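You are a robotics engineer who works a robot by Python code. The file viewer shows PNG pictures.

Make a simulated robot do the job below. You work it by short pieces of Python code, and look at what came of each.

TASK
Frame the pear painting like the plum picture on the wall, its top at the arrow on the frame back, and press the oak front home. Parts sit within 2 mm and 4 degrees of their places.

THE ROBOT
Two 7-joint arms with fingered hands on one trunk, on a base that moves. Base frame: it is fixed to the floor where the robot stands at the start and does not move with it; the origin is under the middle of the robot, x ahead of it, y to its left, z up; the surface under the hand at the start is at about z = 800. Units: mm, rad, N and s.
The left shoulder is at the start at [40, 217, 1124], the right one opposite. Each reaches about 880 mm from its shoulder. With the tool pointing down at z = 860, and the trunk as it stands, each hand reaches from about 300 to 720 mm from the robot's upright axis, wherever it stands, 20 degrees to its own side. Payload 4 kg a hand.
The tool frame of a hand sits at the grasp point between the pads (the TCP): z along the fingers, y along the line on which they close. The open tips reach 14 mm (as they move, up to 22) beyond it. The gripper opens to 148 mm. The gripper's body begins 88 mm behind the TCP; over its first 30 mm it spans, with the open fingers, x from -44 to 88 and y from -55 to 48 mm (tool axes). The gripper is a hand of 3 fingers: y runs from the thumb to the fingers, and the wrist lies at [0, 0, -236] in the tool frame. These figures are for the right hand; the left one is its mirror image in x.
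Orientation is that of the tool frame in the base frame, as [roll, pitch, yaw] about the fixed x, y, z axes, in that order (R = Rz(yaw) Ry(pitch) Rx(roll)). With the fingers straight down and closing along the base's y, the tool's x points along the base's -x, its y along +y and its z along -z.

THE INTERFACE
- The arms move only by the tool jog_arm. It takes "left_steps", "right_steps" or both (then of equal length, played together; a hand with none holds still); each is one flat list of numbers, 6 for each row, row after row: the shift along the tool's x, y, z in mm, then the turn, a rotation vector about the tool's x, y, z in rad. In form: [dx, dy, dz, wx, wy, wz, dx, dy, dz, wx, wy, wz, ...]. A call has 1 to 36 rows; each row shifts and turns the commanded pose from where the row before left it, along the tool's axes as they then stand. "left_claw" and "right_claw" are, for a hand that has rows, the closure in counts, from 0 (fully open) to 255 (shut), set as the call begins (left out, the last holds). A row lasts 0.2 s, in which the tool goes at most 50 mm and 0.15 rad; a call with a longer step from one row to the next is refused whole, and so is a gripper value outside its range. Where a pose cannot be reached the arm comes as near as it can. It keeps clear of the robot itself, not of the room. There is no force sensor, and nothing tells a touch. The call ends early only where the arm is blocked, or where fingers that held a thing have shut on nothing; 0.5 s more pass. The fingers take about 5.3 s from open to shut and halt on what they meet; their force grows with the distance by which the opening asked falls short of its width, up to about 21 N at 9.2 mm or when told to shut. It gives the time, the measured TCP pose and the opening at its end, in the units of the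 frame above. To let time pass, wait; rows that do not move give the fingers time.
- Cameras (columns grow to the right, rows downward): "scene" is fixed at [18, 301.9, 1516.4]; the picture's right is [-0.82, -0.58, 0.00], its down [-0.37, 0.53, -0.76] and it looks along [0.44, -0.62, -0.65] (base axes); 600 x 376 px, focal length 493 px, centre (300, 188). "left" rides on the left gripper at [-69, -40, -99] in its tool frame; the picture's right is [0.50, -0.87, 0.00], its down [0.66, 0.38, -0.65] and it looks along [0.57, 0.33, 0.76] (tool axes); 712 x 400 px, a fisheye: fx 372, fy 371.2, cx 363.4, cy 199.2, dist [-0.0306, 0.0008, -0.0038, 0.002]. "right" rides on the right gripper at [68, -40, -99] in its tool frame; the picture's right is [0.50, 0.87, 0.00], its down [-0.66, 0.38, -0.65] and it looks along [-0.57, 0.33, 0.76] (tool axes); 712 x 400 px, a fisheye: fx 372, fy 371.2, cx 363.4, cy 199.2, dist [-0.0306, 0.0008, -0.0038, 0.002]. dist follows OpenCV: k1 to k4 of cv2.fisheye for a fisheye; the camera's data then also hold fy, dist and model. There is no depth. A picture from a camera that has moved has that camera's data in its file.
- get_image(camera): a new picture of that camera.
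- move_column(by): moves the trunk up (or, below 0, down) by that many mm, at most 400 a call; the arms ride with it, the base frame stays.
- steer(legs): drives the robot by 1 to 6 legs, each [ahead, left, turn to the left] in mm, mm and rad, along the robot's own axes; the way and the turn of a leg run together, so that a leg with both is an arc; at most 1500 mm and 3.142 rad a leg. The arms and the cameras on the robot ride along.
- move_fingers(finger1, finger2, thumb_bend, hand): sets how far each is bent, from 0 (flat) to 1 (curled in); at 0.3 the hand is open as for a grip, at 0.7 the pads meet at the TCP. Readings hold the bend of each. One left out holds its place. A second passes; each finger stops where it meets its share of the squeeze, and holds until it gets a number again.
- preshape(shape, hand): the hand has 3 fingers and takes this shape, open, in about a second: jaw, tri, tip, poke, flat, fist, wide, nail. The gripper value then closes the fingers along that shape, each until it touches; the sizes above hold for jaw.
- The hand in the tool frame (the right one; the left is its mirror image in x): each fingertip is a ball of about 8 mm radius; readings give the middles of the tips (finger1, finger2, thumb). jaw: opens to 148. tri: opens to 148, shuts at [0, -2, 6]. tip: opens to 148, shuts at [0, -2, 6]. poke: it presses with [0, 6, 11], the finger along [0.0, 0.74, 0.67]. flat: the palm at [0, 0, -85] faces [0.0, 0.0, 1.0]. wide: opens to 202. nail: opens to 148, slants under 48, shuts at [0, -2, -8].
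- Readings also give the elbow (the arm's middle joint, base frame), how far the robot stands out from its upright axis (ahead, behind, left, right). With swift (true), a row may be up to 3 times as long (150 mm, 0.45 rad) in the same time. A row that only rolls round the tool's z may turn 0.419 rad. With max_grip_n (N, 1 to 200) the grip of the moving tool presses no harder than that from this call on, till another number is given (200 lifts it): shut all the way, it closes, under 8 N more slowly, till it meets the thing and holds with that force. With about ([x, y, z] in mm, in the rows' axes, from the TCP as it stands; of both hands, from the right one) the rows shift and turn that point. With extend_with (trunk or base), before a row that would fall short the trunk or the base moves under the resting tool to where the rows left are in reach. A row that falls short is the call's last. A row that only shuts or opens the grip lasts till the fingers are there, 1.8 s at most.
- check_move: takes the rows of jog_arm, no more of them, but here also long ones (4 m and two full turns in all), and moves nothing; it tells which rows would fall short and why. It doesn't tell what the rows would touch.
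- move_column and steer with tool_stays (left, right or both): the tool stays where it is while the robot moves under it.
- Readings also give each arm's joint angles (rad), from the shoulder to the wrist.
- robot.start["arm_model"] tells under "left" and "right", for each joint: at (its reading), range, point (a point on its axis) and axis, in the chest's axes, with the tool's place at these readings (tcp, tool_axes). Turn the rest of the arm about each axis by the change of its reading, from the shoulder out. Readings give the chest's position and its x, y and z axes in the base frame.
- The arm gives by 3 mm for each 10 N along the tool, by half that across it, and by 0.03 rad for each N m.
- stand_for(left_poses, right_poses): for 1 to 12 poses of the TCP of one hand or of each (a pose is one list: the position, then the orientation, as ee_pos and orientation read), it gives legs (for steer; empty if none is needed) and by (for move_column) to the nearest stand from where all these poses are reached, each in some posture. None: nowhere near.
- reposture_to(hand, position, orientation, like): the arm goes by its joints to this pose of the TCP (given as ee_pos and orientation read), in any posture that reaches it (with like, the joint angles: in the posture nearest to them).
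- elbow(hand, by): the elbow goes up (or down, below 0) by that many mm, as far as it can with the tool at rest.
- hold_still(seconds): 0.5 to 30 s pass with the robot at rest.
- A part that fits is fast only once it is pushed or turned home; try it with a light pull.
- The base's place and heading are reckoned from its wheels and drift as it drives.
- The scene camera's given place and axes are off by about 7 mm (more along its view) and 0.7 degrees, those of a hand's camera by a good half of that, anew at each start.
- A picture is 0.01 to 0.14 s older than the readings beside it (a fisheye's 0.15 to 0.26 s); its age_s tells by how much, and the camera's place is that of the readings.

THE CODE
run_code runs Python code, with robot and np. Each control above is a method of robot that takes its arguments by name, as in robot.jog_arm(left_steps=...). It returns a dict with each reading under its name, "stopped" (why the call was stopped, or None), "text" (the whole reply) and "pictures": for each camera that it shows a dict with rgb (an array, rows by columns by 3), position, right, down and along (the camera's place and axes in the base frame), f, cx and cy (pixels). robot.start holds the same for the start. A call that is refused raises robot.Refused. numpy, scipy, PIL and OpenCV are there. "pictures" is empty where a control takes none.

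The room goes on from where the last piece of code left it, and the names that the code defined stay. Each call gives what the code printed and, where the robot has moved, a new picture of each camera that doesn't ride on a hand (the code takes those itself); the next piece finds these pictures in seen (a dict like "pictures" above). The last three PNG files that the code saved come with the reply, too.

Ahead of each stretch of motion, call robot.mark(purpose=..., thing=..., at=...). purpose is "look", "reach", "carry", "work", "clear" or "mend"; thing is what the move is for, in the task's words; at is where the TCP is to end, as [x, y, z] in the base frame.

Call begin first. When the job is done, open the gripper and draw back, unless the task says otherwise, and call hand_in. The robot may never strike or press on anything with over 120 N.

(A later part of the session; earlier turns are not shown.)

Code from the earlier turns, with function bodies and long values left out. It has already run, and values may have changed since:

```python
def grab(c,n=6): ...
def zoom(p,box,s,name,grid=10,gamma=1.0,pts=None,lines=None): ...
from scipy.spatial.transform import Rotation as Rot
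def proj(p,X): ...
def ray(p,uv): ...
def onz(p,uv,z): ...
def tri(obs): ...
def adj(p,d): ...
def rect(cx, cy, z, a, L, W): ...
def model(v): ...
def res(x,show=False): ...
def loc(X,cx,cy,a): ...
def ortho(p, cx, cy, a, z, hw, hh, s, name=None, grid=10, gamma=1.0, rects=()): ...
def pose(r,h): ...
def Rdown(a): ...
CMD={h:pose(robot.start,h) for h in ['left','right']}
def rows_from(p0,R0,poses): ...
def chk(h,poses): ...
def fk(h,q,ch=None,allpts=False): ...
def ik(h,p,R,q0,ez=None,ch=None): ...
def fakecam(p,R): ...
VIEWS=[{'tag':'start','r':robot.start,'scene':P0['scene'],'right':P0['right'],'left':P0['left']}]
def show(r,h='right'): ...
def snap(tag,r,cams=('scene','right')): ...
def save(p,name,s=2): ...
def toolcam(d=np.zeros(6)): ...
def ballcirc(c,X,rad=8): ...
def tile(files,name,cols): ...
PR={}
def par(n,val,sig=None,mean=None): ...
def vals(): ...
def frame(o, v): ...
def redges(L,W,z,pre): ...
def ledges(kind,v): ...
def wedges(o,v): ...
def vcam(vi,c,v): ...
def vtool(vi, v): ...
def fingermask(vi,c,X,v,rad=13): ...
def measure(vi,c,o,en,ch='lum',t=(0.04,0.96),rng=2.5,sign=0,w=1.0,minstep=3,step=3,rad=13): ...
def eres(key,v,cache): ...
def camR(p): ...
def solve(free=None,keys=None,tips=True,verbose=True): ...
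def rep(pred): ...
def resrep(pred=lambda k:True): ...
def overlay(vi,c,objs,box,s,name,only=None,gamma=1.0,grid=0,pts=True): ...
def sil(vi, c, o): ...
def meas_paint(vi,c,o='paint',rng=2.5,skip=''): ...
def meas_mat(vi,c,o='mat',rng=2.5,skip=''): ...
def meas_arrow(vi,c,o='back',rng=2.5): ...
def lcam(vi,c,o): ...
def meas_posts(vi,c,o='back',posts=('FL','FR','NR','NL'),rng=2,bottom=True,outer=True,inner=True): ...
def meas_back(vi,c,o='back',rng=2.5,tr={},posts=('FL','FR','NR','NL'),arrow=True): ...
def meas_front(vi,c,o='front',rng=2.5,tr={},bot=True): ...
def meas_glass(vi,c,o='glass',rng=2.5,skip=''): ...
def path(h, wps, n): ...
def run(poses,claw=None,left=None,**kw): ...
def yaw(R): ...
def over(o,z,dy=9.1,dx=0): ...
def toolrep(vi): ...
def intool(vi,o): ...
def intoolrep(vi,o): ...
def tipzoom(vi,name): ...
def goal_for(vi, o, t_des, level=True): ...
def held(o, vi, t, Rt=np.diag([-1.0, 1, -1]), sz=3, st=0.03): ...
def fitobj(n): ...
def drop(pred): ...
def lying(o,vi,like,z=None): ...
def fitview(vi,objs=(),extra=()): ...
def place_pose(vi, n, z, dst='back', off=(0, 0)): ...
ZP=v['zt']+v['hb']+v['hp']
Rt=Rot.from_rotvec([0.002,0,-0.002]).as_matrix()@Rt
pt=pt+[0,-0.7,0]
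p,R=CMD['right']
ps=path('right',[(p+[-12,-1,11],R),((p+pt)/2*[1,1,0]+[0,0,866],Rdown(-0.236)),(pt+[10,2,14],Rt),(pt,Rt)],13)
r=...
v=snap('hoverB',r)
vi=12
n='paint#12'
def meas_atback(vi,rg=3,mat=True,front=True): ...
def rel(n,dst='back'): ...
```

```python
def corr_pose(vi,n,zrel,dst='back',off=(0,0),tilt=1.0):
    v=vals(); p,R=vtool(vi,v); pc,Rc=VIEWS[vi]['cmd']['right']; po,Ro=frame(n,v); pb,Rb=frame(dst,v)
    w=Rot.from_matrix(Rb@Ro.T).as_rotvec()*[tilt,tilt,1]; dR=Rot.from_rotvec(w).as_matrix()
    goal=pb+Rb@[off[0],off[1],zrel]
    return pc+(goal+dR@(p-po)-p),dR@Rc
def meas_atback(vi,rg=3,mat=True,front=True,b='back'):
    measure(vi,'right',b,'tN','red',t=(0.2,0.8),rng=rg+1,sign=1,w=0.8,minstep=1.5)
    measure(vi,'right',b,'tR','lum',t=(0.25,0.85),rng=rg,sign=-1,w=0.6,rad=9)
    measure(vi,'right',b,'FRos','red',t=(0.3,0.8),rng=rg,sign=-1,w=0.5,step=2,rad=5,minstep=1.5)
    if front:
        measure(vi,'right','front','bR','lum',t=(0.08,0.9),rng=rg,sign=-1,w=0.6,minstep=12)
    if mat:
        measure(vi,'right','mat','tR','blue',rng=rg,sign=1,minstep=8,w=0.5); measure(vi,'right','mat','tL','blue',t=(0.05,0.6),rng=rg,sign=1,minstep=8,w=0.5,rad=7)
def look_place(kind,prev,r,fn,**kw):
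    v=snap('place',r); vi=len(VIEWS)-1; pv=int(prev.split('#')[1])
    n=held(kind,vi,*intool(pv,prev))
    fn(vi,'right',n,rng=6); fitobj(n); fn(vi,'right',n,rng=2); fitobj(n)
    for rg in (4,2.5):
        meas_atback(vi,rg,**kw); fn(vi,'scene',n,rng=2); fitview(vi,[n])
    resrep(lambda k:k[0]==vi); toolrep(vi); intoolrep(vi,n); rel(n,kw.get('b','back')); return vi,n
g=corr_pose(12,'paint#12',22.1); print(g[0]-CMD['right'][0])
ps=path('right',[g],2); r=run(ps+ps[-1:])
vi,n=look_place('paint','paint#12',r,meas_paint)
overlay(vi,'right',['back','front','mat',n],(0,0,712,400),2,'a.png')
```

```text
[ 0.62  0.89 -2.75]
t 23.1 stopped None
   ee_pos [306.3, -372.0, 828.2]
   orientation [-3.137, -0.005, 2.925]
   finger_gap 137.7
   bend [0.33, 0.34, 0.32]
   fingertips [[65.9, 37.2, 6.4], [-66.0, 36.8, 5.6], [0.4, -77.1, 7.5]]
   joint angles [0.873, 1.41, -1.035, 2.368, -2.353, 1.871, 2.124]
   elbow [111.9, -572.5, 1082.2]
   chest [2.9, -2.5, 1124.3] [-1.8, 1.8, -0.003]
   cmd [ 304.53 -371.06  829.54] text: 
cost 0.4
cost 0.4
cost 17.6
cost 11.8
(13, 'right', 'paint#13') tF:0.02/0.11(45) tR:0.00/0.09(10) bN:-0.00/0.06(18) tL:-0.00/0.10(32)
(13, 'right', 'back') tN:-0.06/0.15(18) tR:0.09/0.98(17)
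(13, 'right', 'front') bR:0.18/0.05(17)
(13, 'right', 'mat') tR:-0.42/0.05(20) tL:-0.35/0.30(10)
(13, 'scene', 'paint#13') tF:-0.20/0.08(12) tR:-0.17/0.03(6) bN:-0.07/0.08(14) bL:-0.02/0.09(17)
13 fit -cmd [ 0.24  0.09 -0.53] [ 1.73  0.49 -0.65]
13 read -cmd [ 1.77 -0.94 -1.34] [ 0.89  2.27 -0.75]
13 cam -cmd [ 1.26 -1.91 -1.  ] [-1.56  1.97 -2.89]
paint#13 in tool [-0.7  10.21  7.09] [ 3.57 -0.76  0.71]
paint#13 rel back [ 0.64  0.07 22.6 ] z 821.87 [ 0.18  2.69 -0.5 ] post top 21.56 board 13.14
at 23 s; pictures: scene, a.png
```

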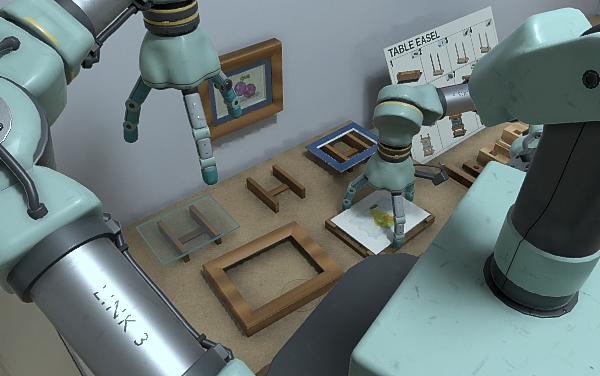

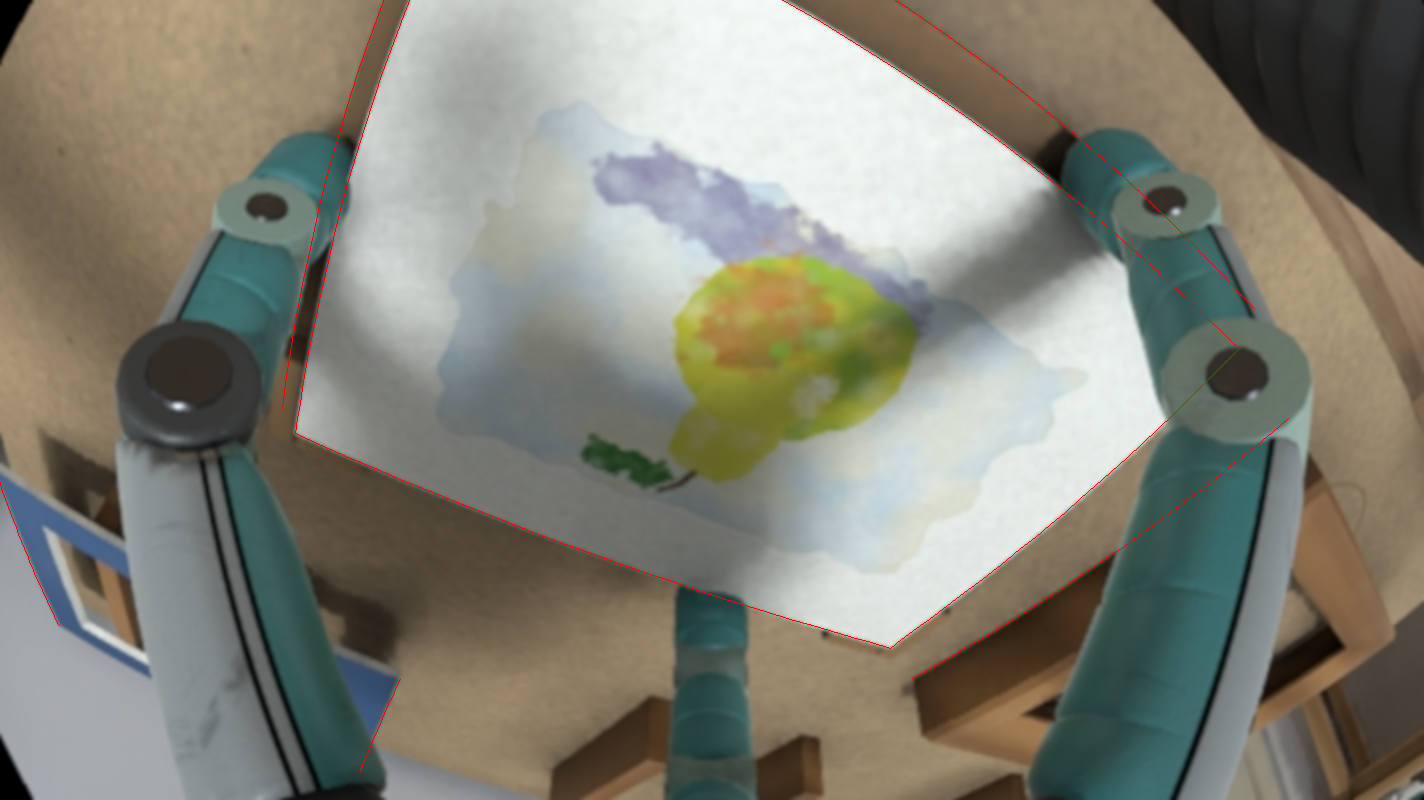

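```python
p,R=CMD['right']
ps=path('right',[(p+[-0.5,0.1,-2.7],R)],2); r=run(ps+ps[-1:])
def meas_atback(vi,rg=3,mat=True,front=True,b='back'):
    measure(vi,'right',b,'tN','red',t=(0.2,0.8),rng=rg+1,sign=1,w=0.8,minstep=1.5)
    measure(vi,'right',b,'tR','lum',t=(0.6,0.85),rng=rg,sign=-1,w=0.6,rad=11)
    measure(vi,'right',b,'FRos','red',t=(0.3,0.8),rng=rg,sign=-1,w=0.5,step=2,rad=3,minstep=1.5)
    if front:
        measure(vi,'right','front','bR','lum',t=(0.08,0.9),rng=rg,sign=-1,w=0.6,minstep=12)
    if mat:
        measure(vi,'right','mat','tR','blue',rng=rg,sign=1,minstep=8,w=0.4); measure(vi,'right','mat','tL','blue',t=(0.05,0.5),rng=rg,sign=1,minstep=8,w=0.4,rad=7)
vi,n=look_place('paint','paint#13',r,meas_paint)
overlay(vi,'right',['back','front','mat',n],(0,0,712,400),2,'a.png')
def corners(vi,name,b='back'):
    zoom(VIEWS[vi]['right'],(120,150,220,260),6,'/tmp/t/1.bmp',grid=0,gamma=0.7); zoom(VIEWS[vi]['right'],(395,260,495,370),6,'/tmp/t/2.bmp',grid=0,gamma=0.7)
    overlay(vi,'right',[b],(120,150,220,260),6,'/tmp/t/3.bmp',gamma=0.7,only=lambda e:e[2:3] in('o','i')); overlay(vi,'right',[b],(395,260,495,370),6,'/tmp/t/4.bmp',gamma=0.7,only=lambda e:e[2:3] in('o','i'))
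    tile([f'/tmp/t/{i}.bmp' for i in(1,2,3,4)],name,2)
corners(vi,'b.png'); zoom(VIEWS[vi]['scene'],(310,160,450,270),9,'c.png',grid=0,gamma=0.8)
```

```text
t 23.7 stopped None
   ee_pos [305.5, -371.3, 827.3]
   orientation [-3.137, -0.003, 2.925]
   finger_gap 138.0
   bend [0.33, 0.34, 0.32]
   fingertips [[65.9, 37.2, 6.4], [-66.0, 36.8, 5.6], [0.4, -77.1, 7.5]]
   joint angles [0.867, 1.412, -1.035, 2.368, -2.353, 1.864, 2.128]
   elbow [112.7, -572.6, 1079.9]
   chest [2.8, -2.2, 1124.4] [-1.8, 1.8, -0.003]
   cmd [ 304.03 -370.96  826.84] text: 
cost 0.4
cost 0.3
cost 9.9
cost 11.0
(14, 'right', 'paint#14') tF:0.07/0.11(47) tR:-0.03/0.05(11) bN:-0.03/0.05(17) tL:0.01/0.12(30)
(14, 'right', 'back') tN:0.12/0.15(18) tR:-0.12/0.06(15) FRos:1.19/1.13(7)
(14, 'right', 'front') bR:0.37/0.08(18)
(14, 'right', 'mat') tR:-0.22/0.05(20) tL:-0.56/0.14(8)
(14, 'scene', 'paint#14') tF:-0.36/0.07(11) tR:-0.07/0.03(6) bN:0.08/0.06(14) bL:-0.05/0.08(17)
14 fit -cmd [0.93 0.2  1.06] [ 1.02 -0.85 -2.29]
14 read -cmd [ 1.47 -0.34  0.46] [ 0.46  0.31 -0.75]
14 cam -cmd [1.64 0.93 0.01] [ 0.97  1.3  -3.11]
paint#14 in tool [-0.68  9.93  7.23] [ 7.65 -1.43  1.43]
paint#14 rel back [ 0.79  0.03 21.36] z 820.63 [ 3.86  0.55 -1.42] post top 21.56 board 13.14
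at 24 s; pictures: scene, a.png, b.png, c.png
```

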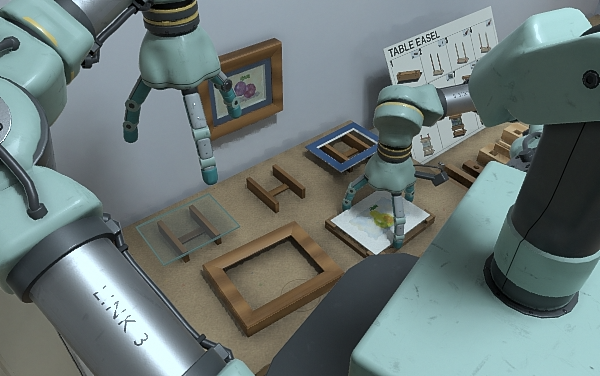

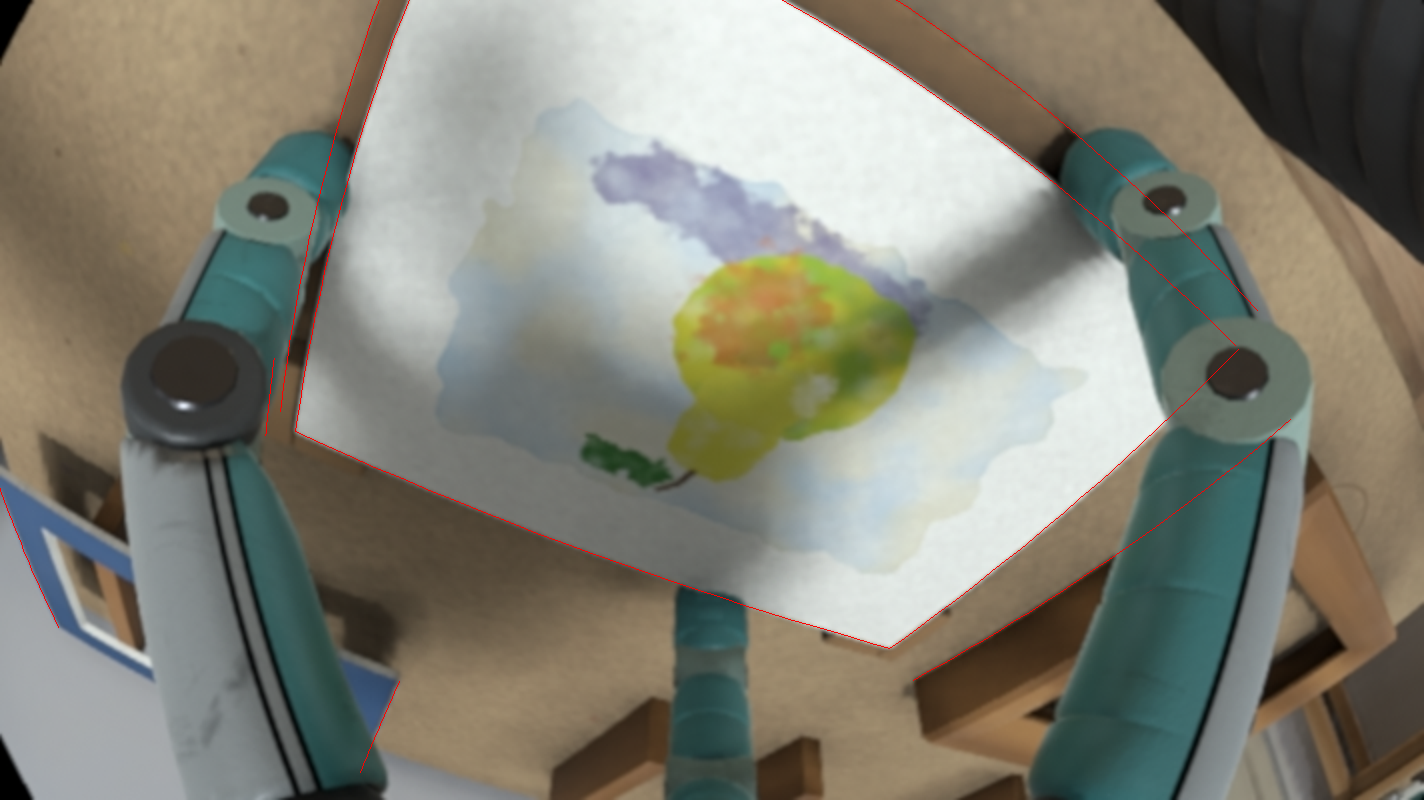

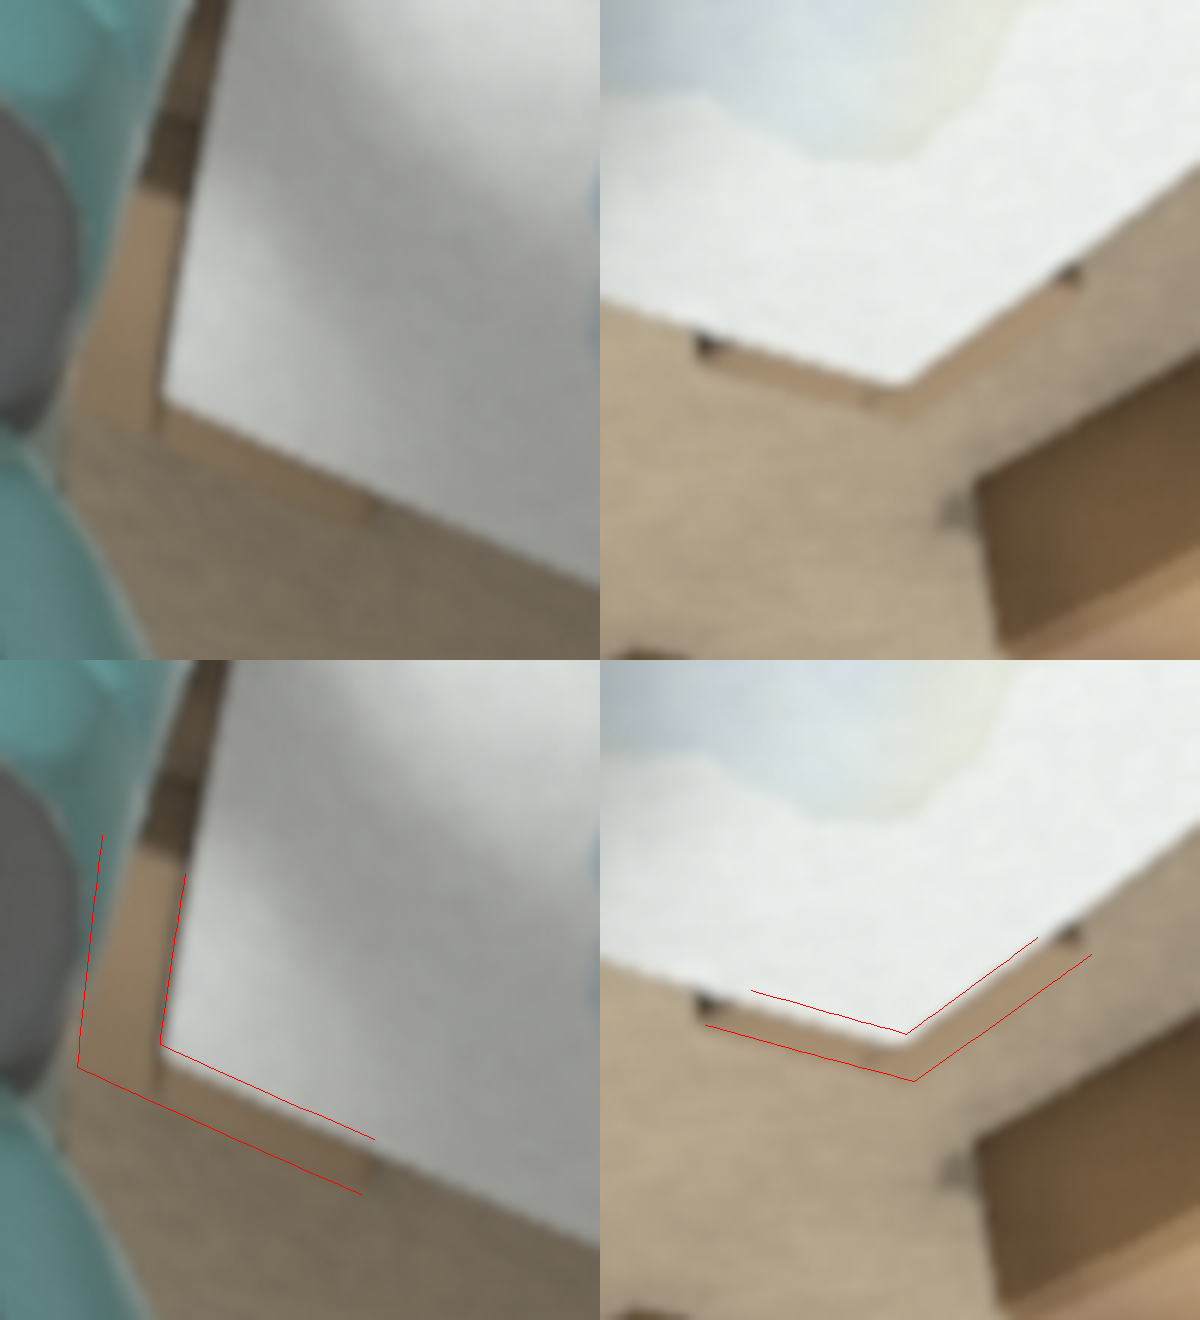

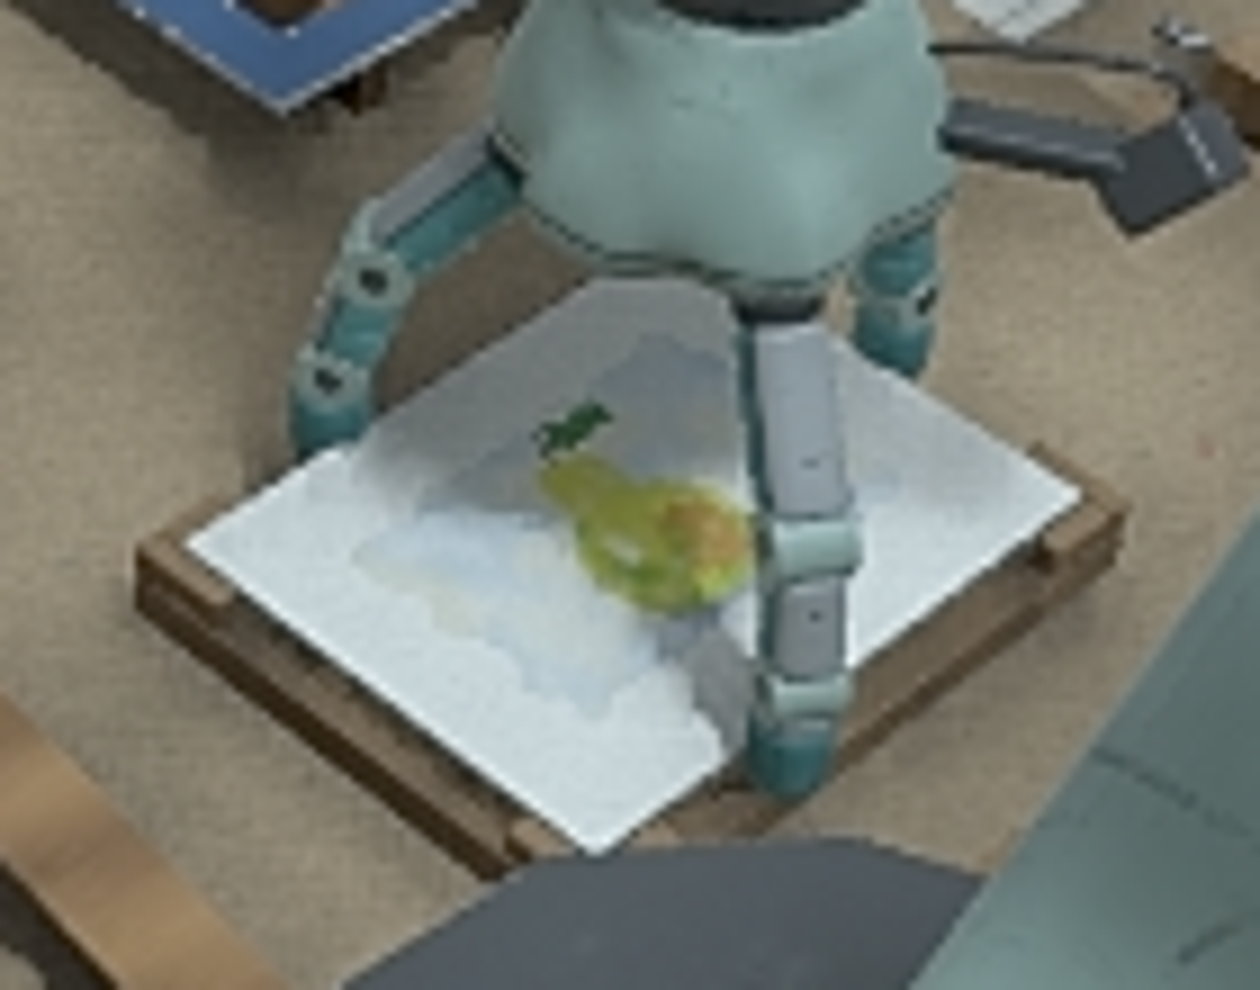

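```python
robot.mark(purpose='clear',thing='pear painting',at=CMD['right'][0].round(1).tolist())
p,R=CMD['right']
r=run([(p+[-0.4,0.1,0],R)]*3,claw=55)
v=snap('releaseP',r); vi=len(VIEWS)-1
def seated(o,vi,z,b='back',st=0.05,sz=5):
    n=f'{o}#{vi}'; v=vals()
    for s in 'xya': par(n+'.'+s,v[b+'.'+s])
    par(n+'.z',v['zt']+z,sz); par(n+'.rx',0,st); par(n+'.ry',0,st); return n
n=seated('paint',vi,13.1)
for rg in(7,4,2):
    meas_atback(vi,min(rg,4)); meas_paint(vi,'right',n,rng=rg); meas_paint(vi,'scene',n,rng=min(rg,3)); fitview(vi,[n])
resrep(lambda k:k[0]==vi); toolrep(vi); rel(n)
overlay(vi,'right',['back','front','mat',n],(0,0,712,400),2,'a.png')
zoom(VIEWS[vi]['scene'],(310,160,450,270),9,'c.png',grid=0,gamma=0.8)
```

```text
t 25.5 stopped None
   ee_pos [305.5, -372.2, 825.9]
   orientation [-3.134, -0.005, 2.924]
   finger_gap 158.3
   bend [0.26, 0.26, 0.21]
   fingertips [[75.6, 43.9, 3.0], [-74.5, 42.7, 3.0], [0.1, -87.7, 3.1]]
   joint angles [0.864, 1.41, -1.038, 2.368, -2.356, 1.862, 2.129]
   elbow [112.6, -572.2, 1078.0]
   chest [2.9, -2.5, 1124.3] [-1.8, 1.8, -0.003]
   cmd [ 303.63 -370.86  826.84] text: 
cost 23.6
cost 24.7
cost 19.6
(15, 'right', 'back') tN:-0.02/0.24(24) tR:0.34/0.27(17) FRos:-0.34/0.16(3)
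(15, 'right', 'front') bR:-0.15/0.08(22)
(15, 'right', 'mat') tR:-0.46/0.03(18) tL:-0.10/0.19(8)
(15, 'right', 'paint#15') tF:0.03/0.13(60) tR:-0.08/0.15(48) bN:0.05/0.06(25) tL:-0.06/0.06(37)
(15, 'scene', 'paint#15') tF:-0.12/0.07(16) tR:-0.05/0.05(9) bN:-0.05/0.61(15) bL:-0.16/0.71(17)
15 fit -cmd [ 0.61 -0.05 -0.95] [ 1.97  2.06 -0.9 ]
15 read -cmd [ 1.87 -1.34 -0.94] [-2.04  2.91 -1.74]
15 cam -cmd [ 0.62 -0.37 -1.01] [ 0.79  1.71 -0.19]
paint#15 rel back [-0.16  0.24 14.96] z 814.23 [4.6  0.35 0.24] post top 21.56 board 13.14
at 26 s; pictures: scene, a.png, c.png
```

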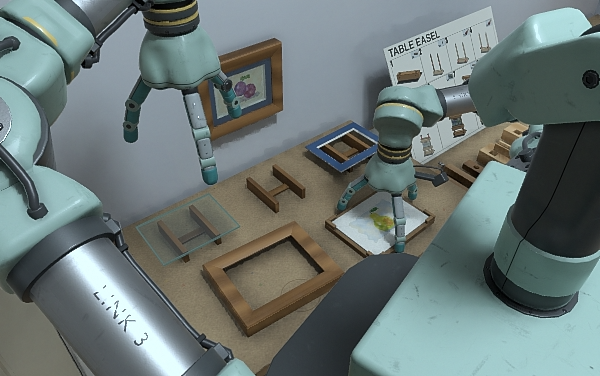

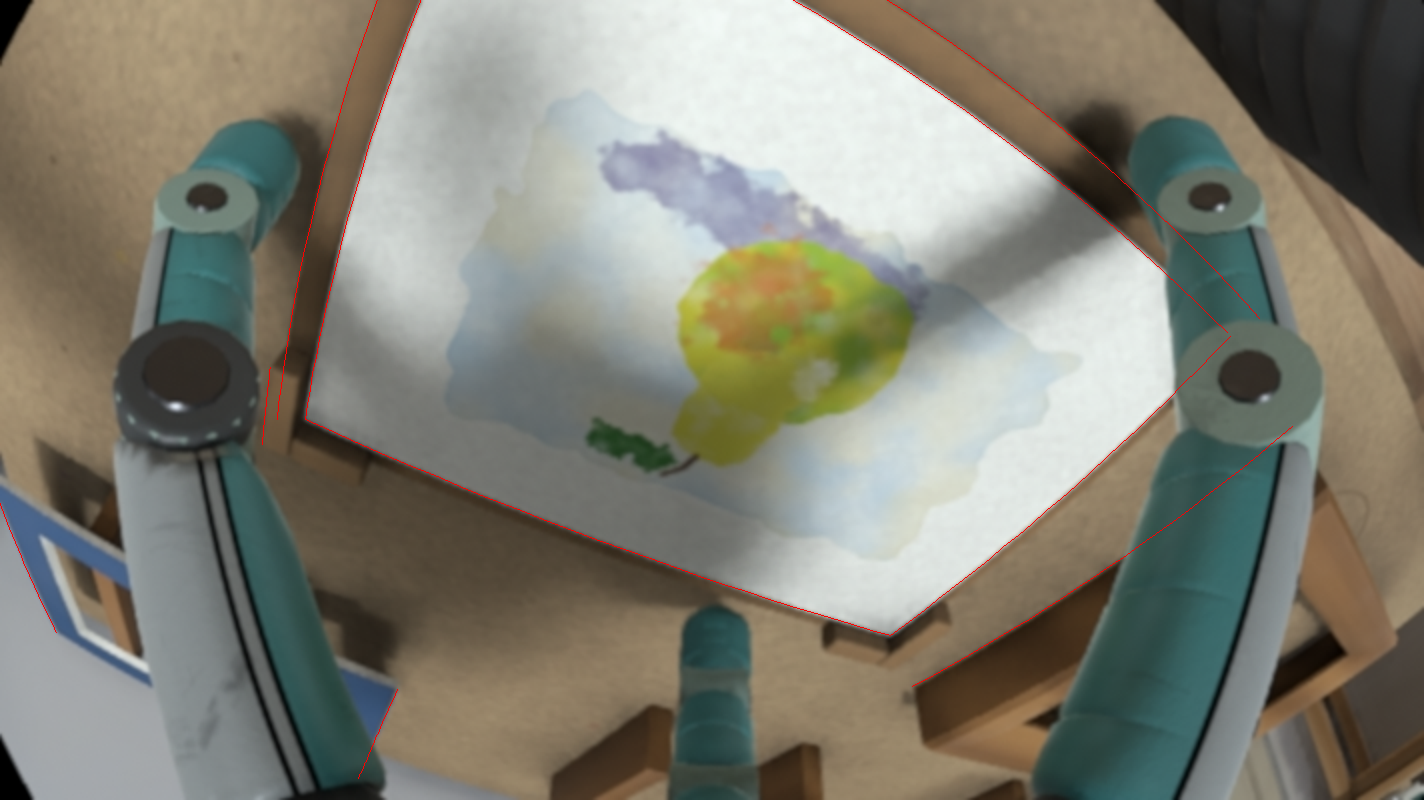

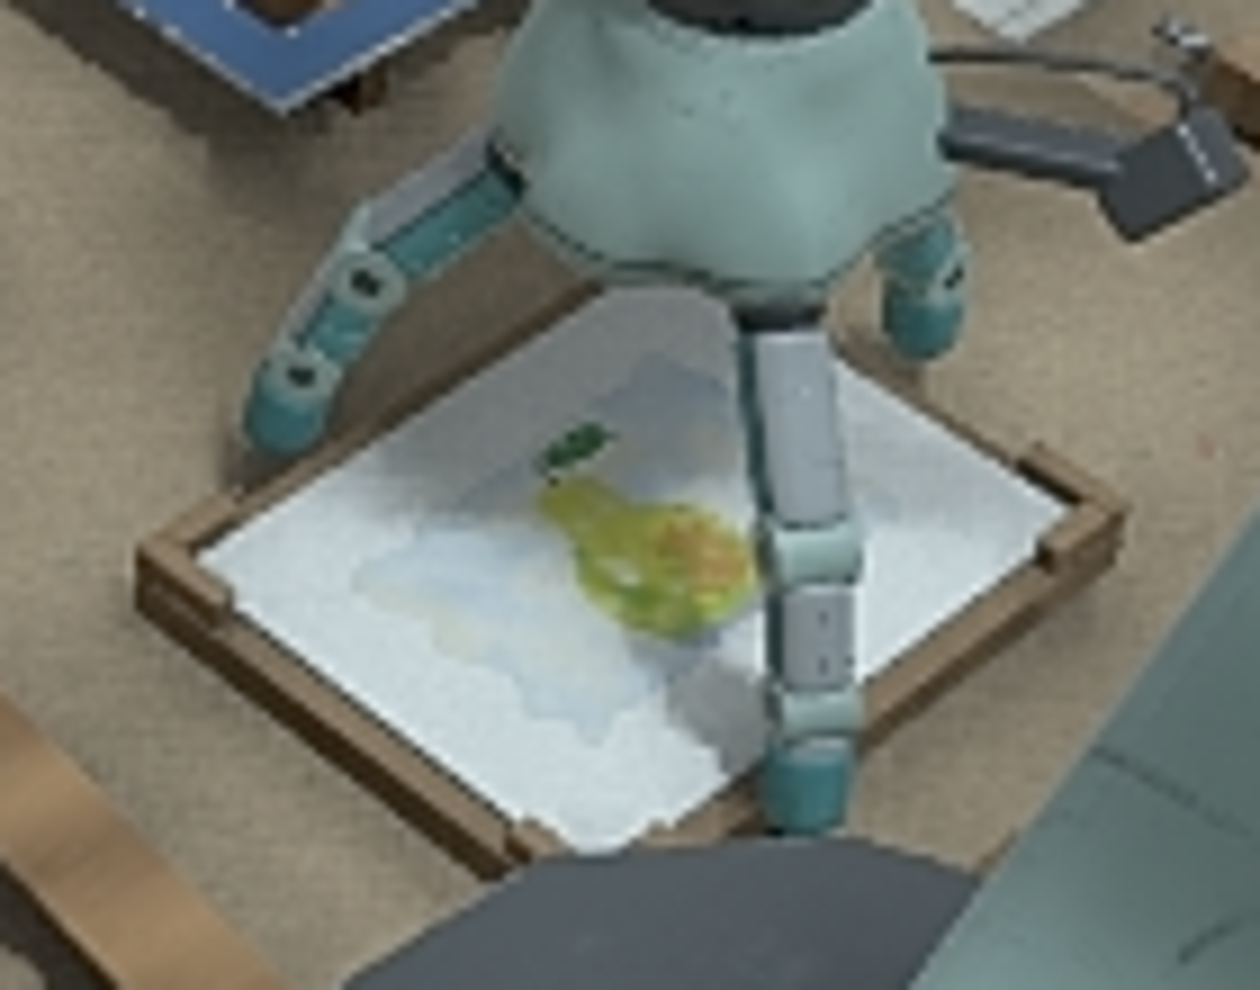

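```python
zoom(VIEWS[15]['right'],(0,215,215,385),6,'a.png',gamma=0.7,grid=20)
zoom(VIEWS[2]['right'],(390,225,530,315),10,'b.png',gamma=1.3,grid=20)
v=vals()
c0=vcam(0,'scene',v); c2=vcam(2,'right',v); c1=vcam(1,'right',v)
print('board top-left',tri([(c0,(383,46.5)),(vcam(0,'right',v),(79,153))]))
# left edge of the easel sheet: planes from two cameras
def plane(c,a,b):
    d=ray(c,[a,b]); n=np.cross(d[0],d[1]); return n/np.linalg.norm(n),c['position']
n1,p1_=plane(c1,(79,153),(209,0))
for uv in [(383,46.5),(400,111),(415,162)]:
    d=ray(c0,uv)[0]; X=c0['position']+d*((p1_-c0['position'])@n1)/(d@n1); print(X,loc(X,v['mat.x'],v['mat.y'],v['mat.a']))
```

```text
board top-left (array([ 496.42, -673.79, 1008.58]), [1.6811893619431653, 1.6827956443126724])
[ 497.72 -674.09 1009.65] [[  48.08 -146.67 1009.65]]
[ 424.45 -655.74  874.  ] [[ -27.44 -145.49  874.  ]]
[ 357.25 -637.12  762.99] [[ -97.13 -142.68  762.99]]
at 26 s; pictures: a.png, b.png
```

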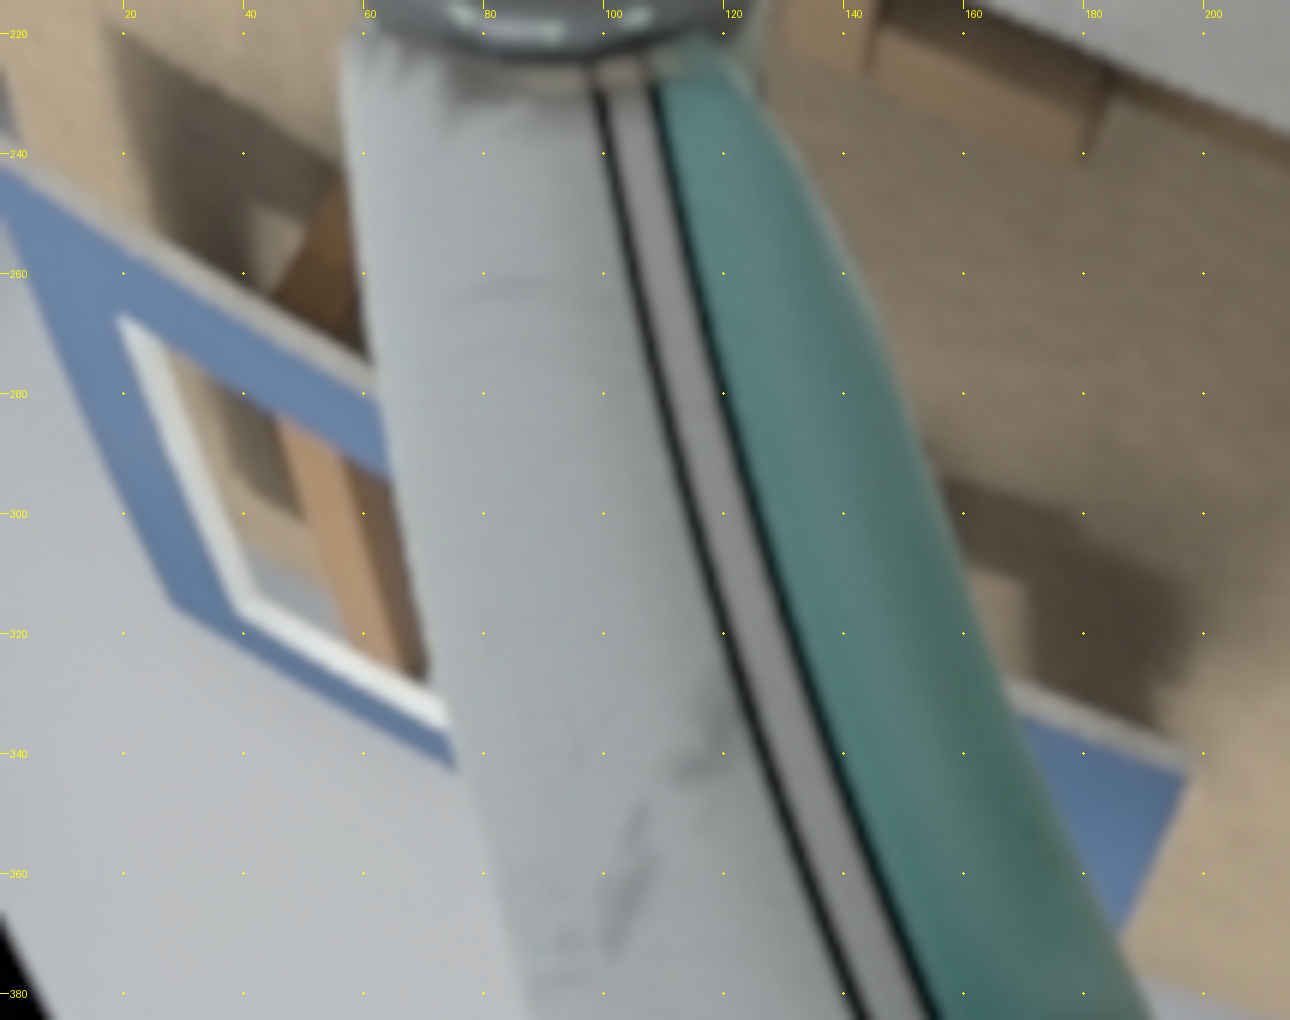

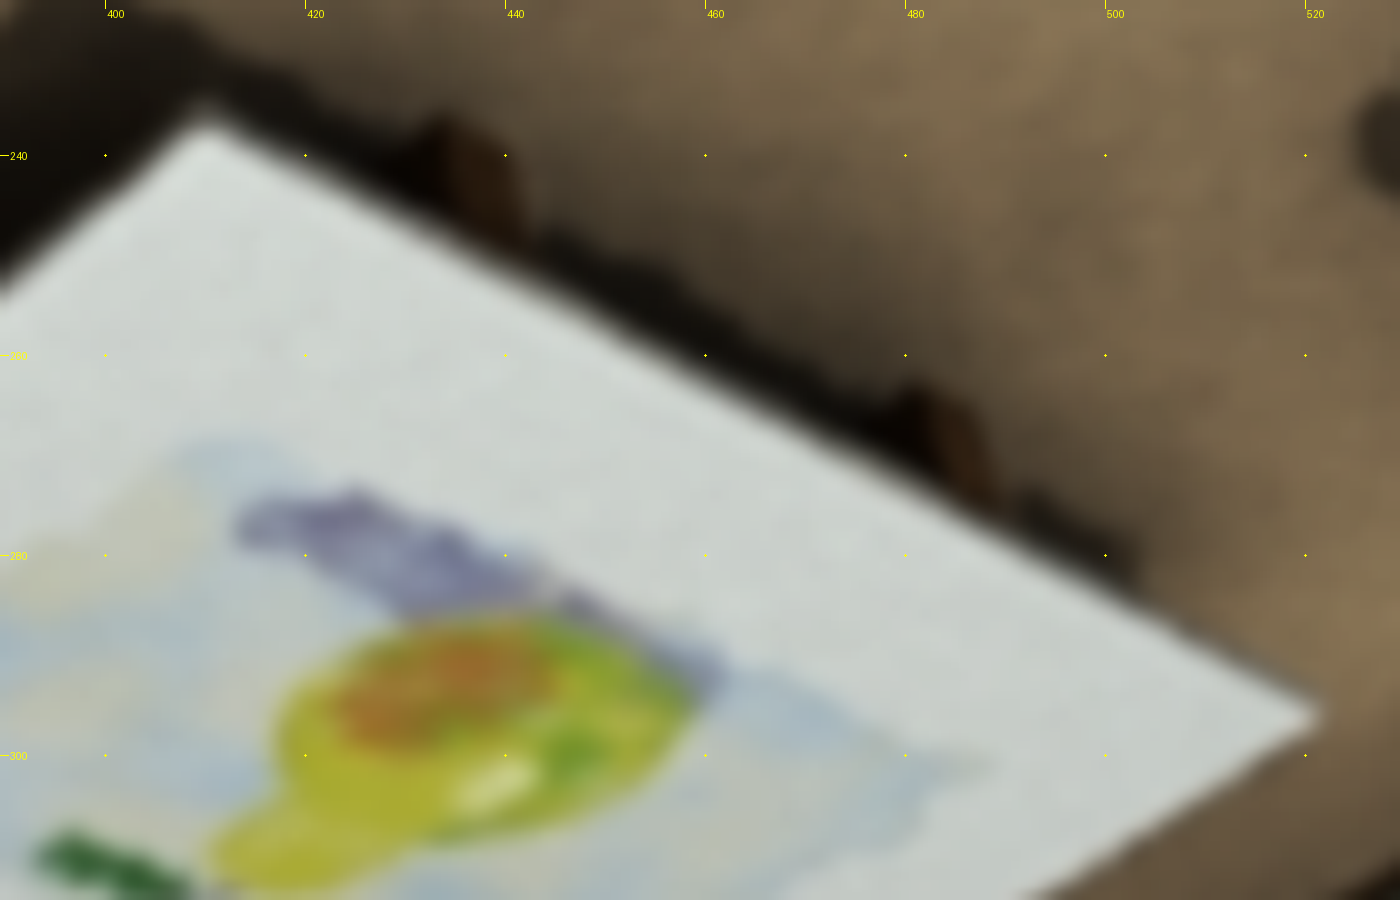

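```python
_ledges0=ledges
def ledges(kind,v):
    E=_ledges0(kind,v)
    if kind=='paint': E.update(redges(v['L'],v['W'],v['tp']-v['pe'],'b'))
    return E
par('pe',1.3,0.7); dz=3-PR['tp'][0]
for k in PR:
    if k.startswith('paint#') and k.endswith('.z'): PR[k][0]-=dz; PR[k][1]-=dz
PR['hs'][0]-=dz
par('tp',3,0.2); par('tm',3,0.2); par('tg',3,0.2)
drop(lambda k:k[0] in(13,14) and k[3] in('tR','FRos') and k[2]=='back'); drop(lambda k:k[0] in (6,10,11))
for k in list(PR):
    if k.startswith(('paint#6.','paint#10.','paint#11.','v4r','v5r','v6r','v7r','v10r','v11r')): PR.pop(k)
for en in('bN','bL'): measure(15,'scene','paint#15',en,'lum',t=(0.2,0.8),sign=1,minstep=10)
measure(15,'right','mat','tN','blue',rng=2.5,sign=1,minstep=8,w=0.5)
solve(); rel('paint#15'); rep(lambda k:'#' not in k and not k.startswith(('v','left')))
robot.mark(purpose='reach',thing='blue mat',at=over('mat',835,10)[0].round(1).tolist())
p,R=CMD['right']; pt,Rt=over('mat',852,10)
ps=path('right',[(p+[3,-3,24],R),((p+pt)/2*[1,1,0]+[0,0,872],Rdown(-0.225)),(pt,Rt)],11)
r=run(ps+ps[-1:])
v=snap('hoverM',r); vi=len(VIEWS)-1; print(vi)
for rg in(6,2): meas_mat(vi,'right',rng=rg); measure(vi,'right','mat','tN','blue',rng=rg,sign=1,minstep=8,w=0.7); fitview(vi)
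resrep(lambda k:k[0]==vi); toolrep(vi); intoolrep(vi,'mat')
overlay(vi,'right',['mat'],(0,0,712,400),2,'a.png')
zoom(VIEWS[vi]['scene'],(290,100,450,270),7,'c.png',grid=0,gamma=0.8)
```

```text
cost 106.5
paint#15 rel back [-0.16  0.42 13.37] z 812.12 [ 1.67  0.4  -0.36] post top 22.08 board 13.54
mat.x=484.67±0.56, mat.y=-520.86±0.51, mat.a=-0.2291±0.0025, paint.x=537.41±0.50, paint.y=-317.40±0.52, paint.a=-0.2553±0.0021, glass.x=590.31±0.69, glass.y=-114.39±0.72, glass.a=-0.2819±0.0057, back.x=307.19±0.47, back.y=-361.67±0.43, back.a=-0.2149±0.0019, front.x=396.58±0.58, front.y=-132.83±0.51, front.a=-0.3369±0.0030, zt=798.75±0.72, hs=27.53±0.47, tp=3.04±0.16, tm=2.95±0.17, tg=3.37±0.19, L=160.11±0.25, W=120.24±0.23, mwL=122.41±0.30, mwW=82.32±0.28, hb=13.54±0.41, hp=8.54±0.21, bL=175.56±0.29, bW=135.54±0.25, iL=161.88±0.39, iW=121.96±0.59, pl=24.99±3.00, lL=158.20±0.29, lW=118.24±0.25, au0=52.42±0.43, au1=35.82±0.15, aw=11.55±0.31, fL=201.54±0.91, fW=160.33±0.78, fh=23.46±1.08, fiL=147.52±0.40, fiW=107.67±0.40, fih=21.04±0.46, scene.m0=-3.78±1.40, scene.m1=4.52±1.29, scene.m2=13.96±1.23, scene.m3=-0.0081±0.0013, scene.m4=-0.0096±0.0015, scene.m5=-0.0122±0.0012, scene.bias=0.32±0.09, right.m0=2.48±0.42, right.m1=-2.63±0.52, right.m2=1.60±0.43, right.m3=0.0028±0.0013, right.m4=0.0024±0.0014, right.m5=-0.0021±0.0014, right.bias=0.82±0.13, tipshort=-1.08±0.75, pe=0.41±0.30
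t 28.2 stopped None
   ee_pos [483.4, -530.9, 851.5]
   orientation [3.138, -0.002, 2.916]
   finger_gap 158.3
   bend [0.26, 0.26, 0.21]
   fingertips [[75.6, 43.9, 3.0], [-74.5, 42.7, 3.0], [-0.2, -87.1, 2.5]]
   joint angles [1.173, 1.166, -1.079, 1.363, -2.426, 2.033, 1.269]
   elbow [202.5, -539.3, 1070.4]
   chest [5.1, -3.3, 1122.8] [-1.8, 1.8, -0.003]
   cmd [ 482.4 -530.6  852. ] text: 
16
cost 13.4
cost 13.4
(16, 'right', 'mat') tF:-0.09/0.17(60) tR:0.05/0.05(47) tL:0.05/0.10(44) wF:0.09/0.18(60) wR:-0.01/0.06(59) wN:-0.12/0.13(60) wL:-0.17/0.14(48) tN:-0.02/0.15(26)
16 fit -cmd [-0.78  1.64 -0.58] [9.03 1.67 5.21]
16 read -cmd [ 1.  -0.3 -0.5] [3.95 1.14 3.55]
16 cam -cmd [ 0.86 -1.02 -1.28] [ 5.03 -0.14  1.93]
mat in tool [-1.27  8.36 25.21] [-8.41 -3.68 -5.21]
at 28 s; pictures: scene, a.png, c.png
```

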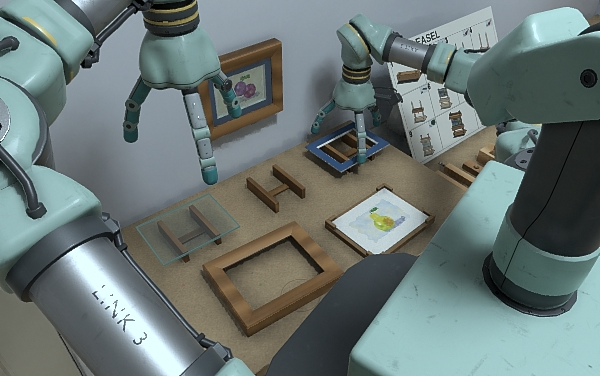

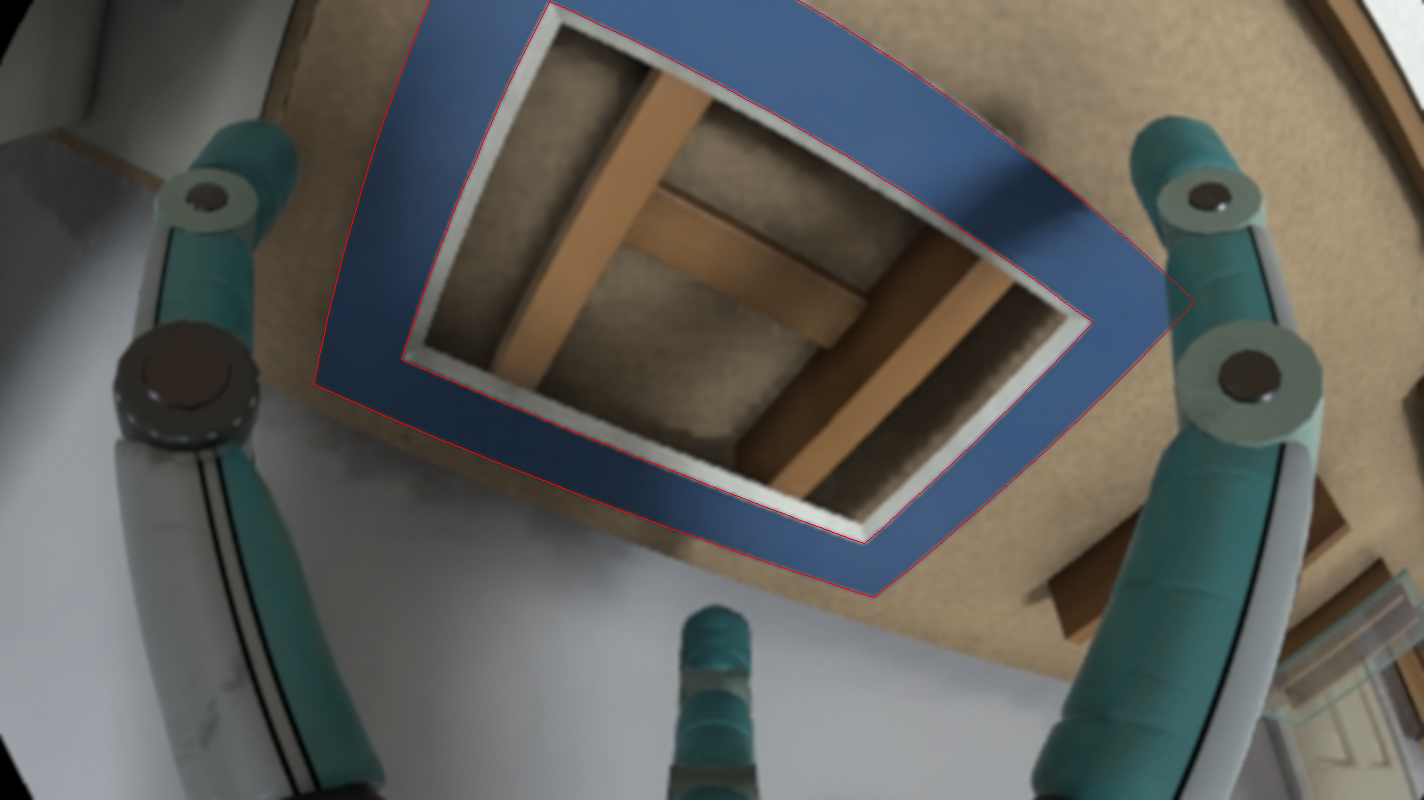

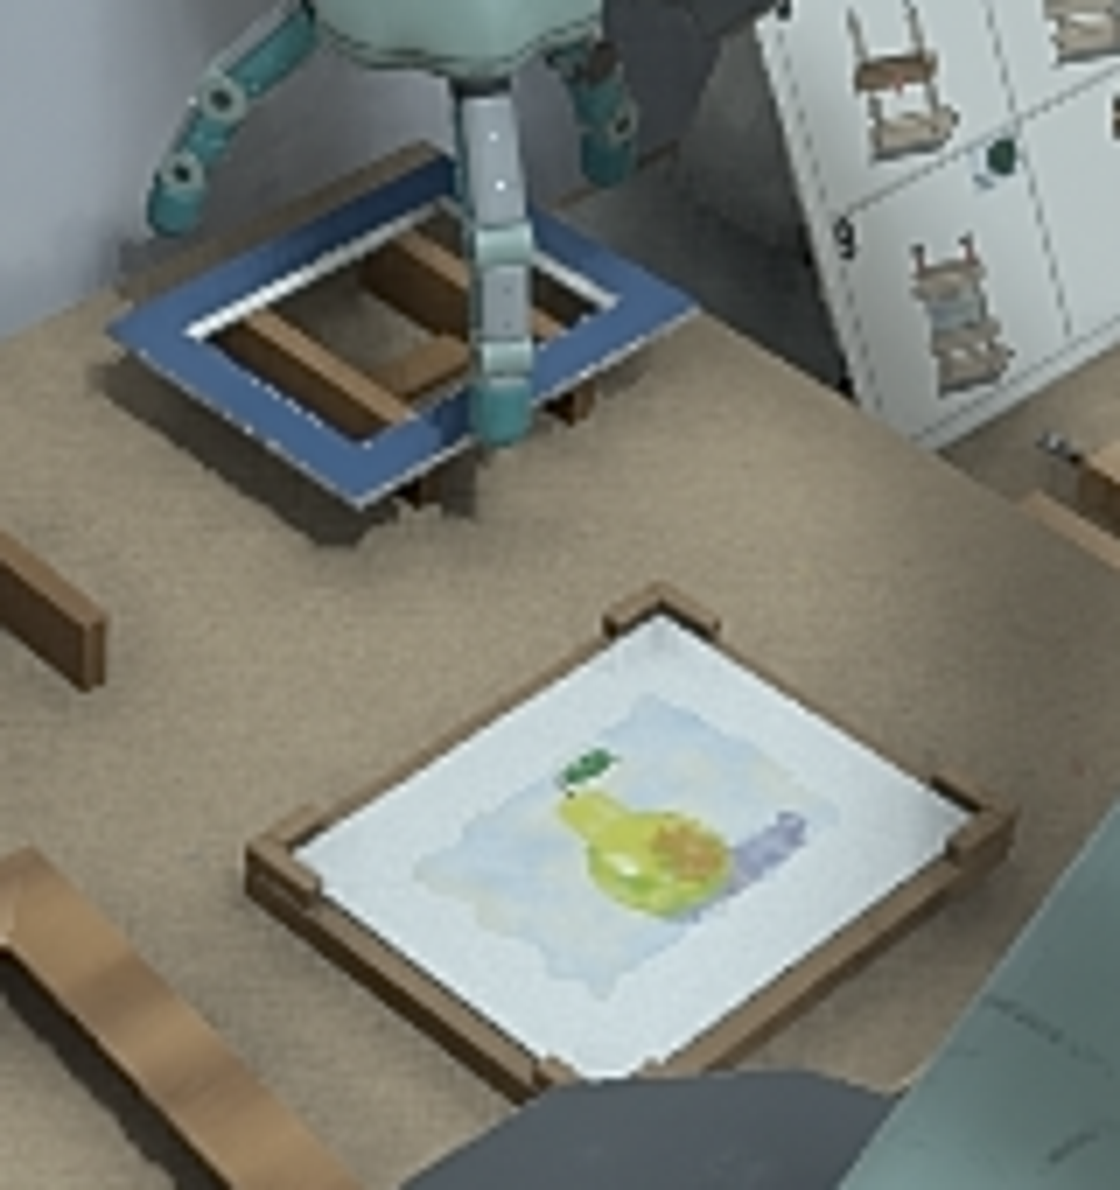

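```python
def meas_mat2(vi,c,o='mat',rng=2.5):
    meas_mat(vi,c,o,rng)
    if c=='right': measure(vi,c,o,'tN','blue',rng=rng,sign=1,minstep=8,w=0.7)
solve(); toolrep(16); intoolrep(16,'mat')
g=goal_for(16,'mat',[-0.4,9.6,7.6]); print(g[0],yaw(g[1]))
ps=path('right',[g],4); r=run(ps+ps[-1:])
v=snap('downM',r); vi=len(VIEWS)-1
for rg in(9,4,2): meas_mat2(vi,'right',rng=rg); fitview(vi)
resrep(lambda k:k[0]==vi); toolrep(vi); intoolrep(vi,'mat')
t,_=intool(vi,'mat')
if abs(t[0])<2 and abs(t[1]-9.5)<2.5 and abs(t[2]-7.8)<1.1:
    r=run([CMD['right']]*3,claw=255,max_grip_n=5)
    v=snap('gripM',r); vi=len(VIEWS)-1
    n=held('mat',vi,np.array([-0.5,10,8.]))
    for rg in(7,2): meas_mat2(vi,'right',n,rng=rg); fitobj(n)
    intoolrep(vi,n)
    overlay(vi,'right',[n],(0,0,712,400),2,'a.png')
```

```text
cost 116.7
16 fit -cmd [-0.3   1.04 -0.83] [8.13 1.36 4.65]
16 read -cmd [ 1.  -0.3 -0.5] [3.95 1.14 3.55]
16 cam -cmd [ 0.86 -1.02 -1.28] [ 5.03 -0.14  1.93]
mat in tool [-1.24  8.3  25.46] [-7.61 -3.17 -4.69]
[ 482.85 -531.84  834.21] -0.23383074374588414
t 29.4 stopped None
   ee_pos [484.2, -532.7, 834.2]
   orientation [-3.137, 0.002, 2.905]
   finger_gap 158.3
   bend [0.26, 0.26, 0.21]
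   fingertips [[75.6, 43.9, 3.0], [-74.5, 42.7, 3.0], [-0.2, -87.1, 2.5]]
   joint angles [1.124, 1.159, -1.065, 1.36, -2.419, 1.979, 1.306]
   elbow [200.1, -539.1, 1059.1]
   chest [5.1, -3.3, 1122.8] [-1.8, 1.8, -0.003]
   cmd [ 482.85 -531.84  834.21] text: 
cost 19.1
cost 15.4
cost 15.4
(17, 'right', 'mat') tF:0.09/0.10(58) tR:0.04/0.19(47) tL:-0.16/0.09(36) wF:0.12/0.10(60) wR:-0.18/0.18(60) wN:0.09/0.07(57) wL:-0.17/0.12(47) tN:0.15/0.17(23)
17 fit -cmd [ 1.12 -0.67  0.16] [ 3.37 -3.67 -1.87]
17 read -cmd [ 1.35 -0.86 -0.01] [ 3.2   0.46 -2.76]
17 cam -cmd [ 0.14  1.46 -1.85] [ 2.93 -2.23 -1.83]
mat in tool [ 1.5  10.96  8.54] [3.49 5.97 6.53]
t 31.1 stopped None
   ee_pos [484.1, -532.8, 834.7]
   orientation [-3.137, 0.004, 2.905]
   finger_gap 135.9
   bend [0.34, 0.33, 0.33]
   fingertips [[65.8, 37.0, 6.5], [-66.2, 36.5, 5.7], [0.4, -75.5, 7.0]]
   joint angles [1.124, 1.161, -1.063, 1.361, -2.419, 1.979, 1.307]
   elbow [200.2, -541.6, 1063.6]
   chest [5.0, -3.3, 1122.8] [-1.8, 1.8, -0.003]
   cmd [ 482.85 -531.84  834.21] text: 
cost 1.3
cost 1.4
mat#18 in tool [-1.1  10.68  7.1 ] [6.58 5.73 7.22]
at 31 s; pictures: scene, a.png
```

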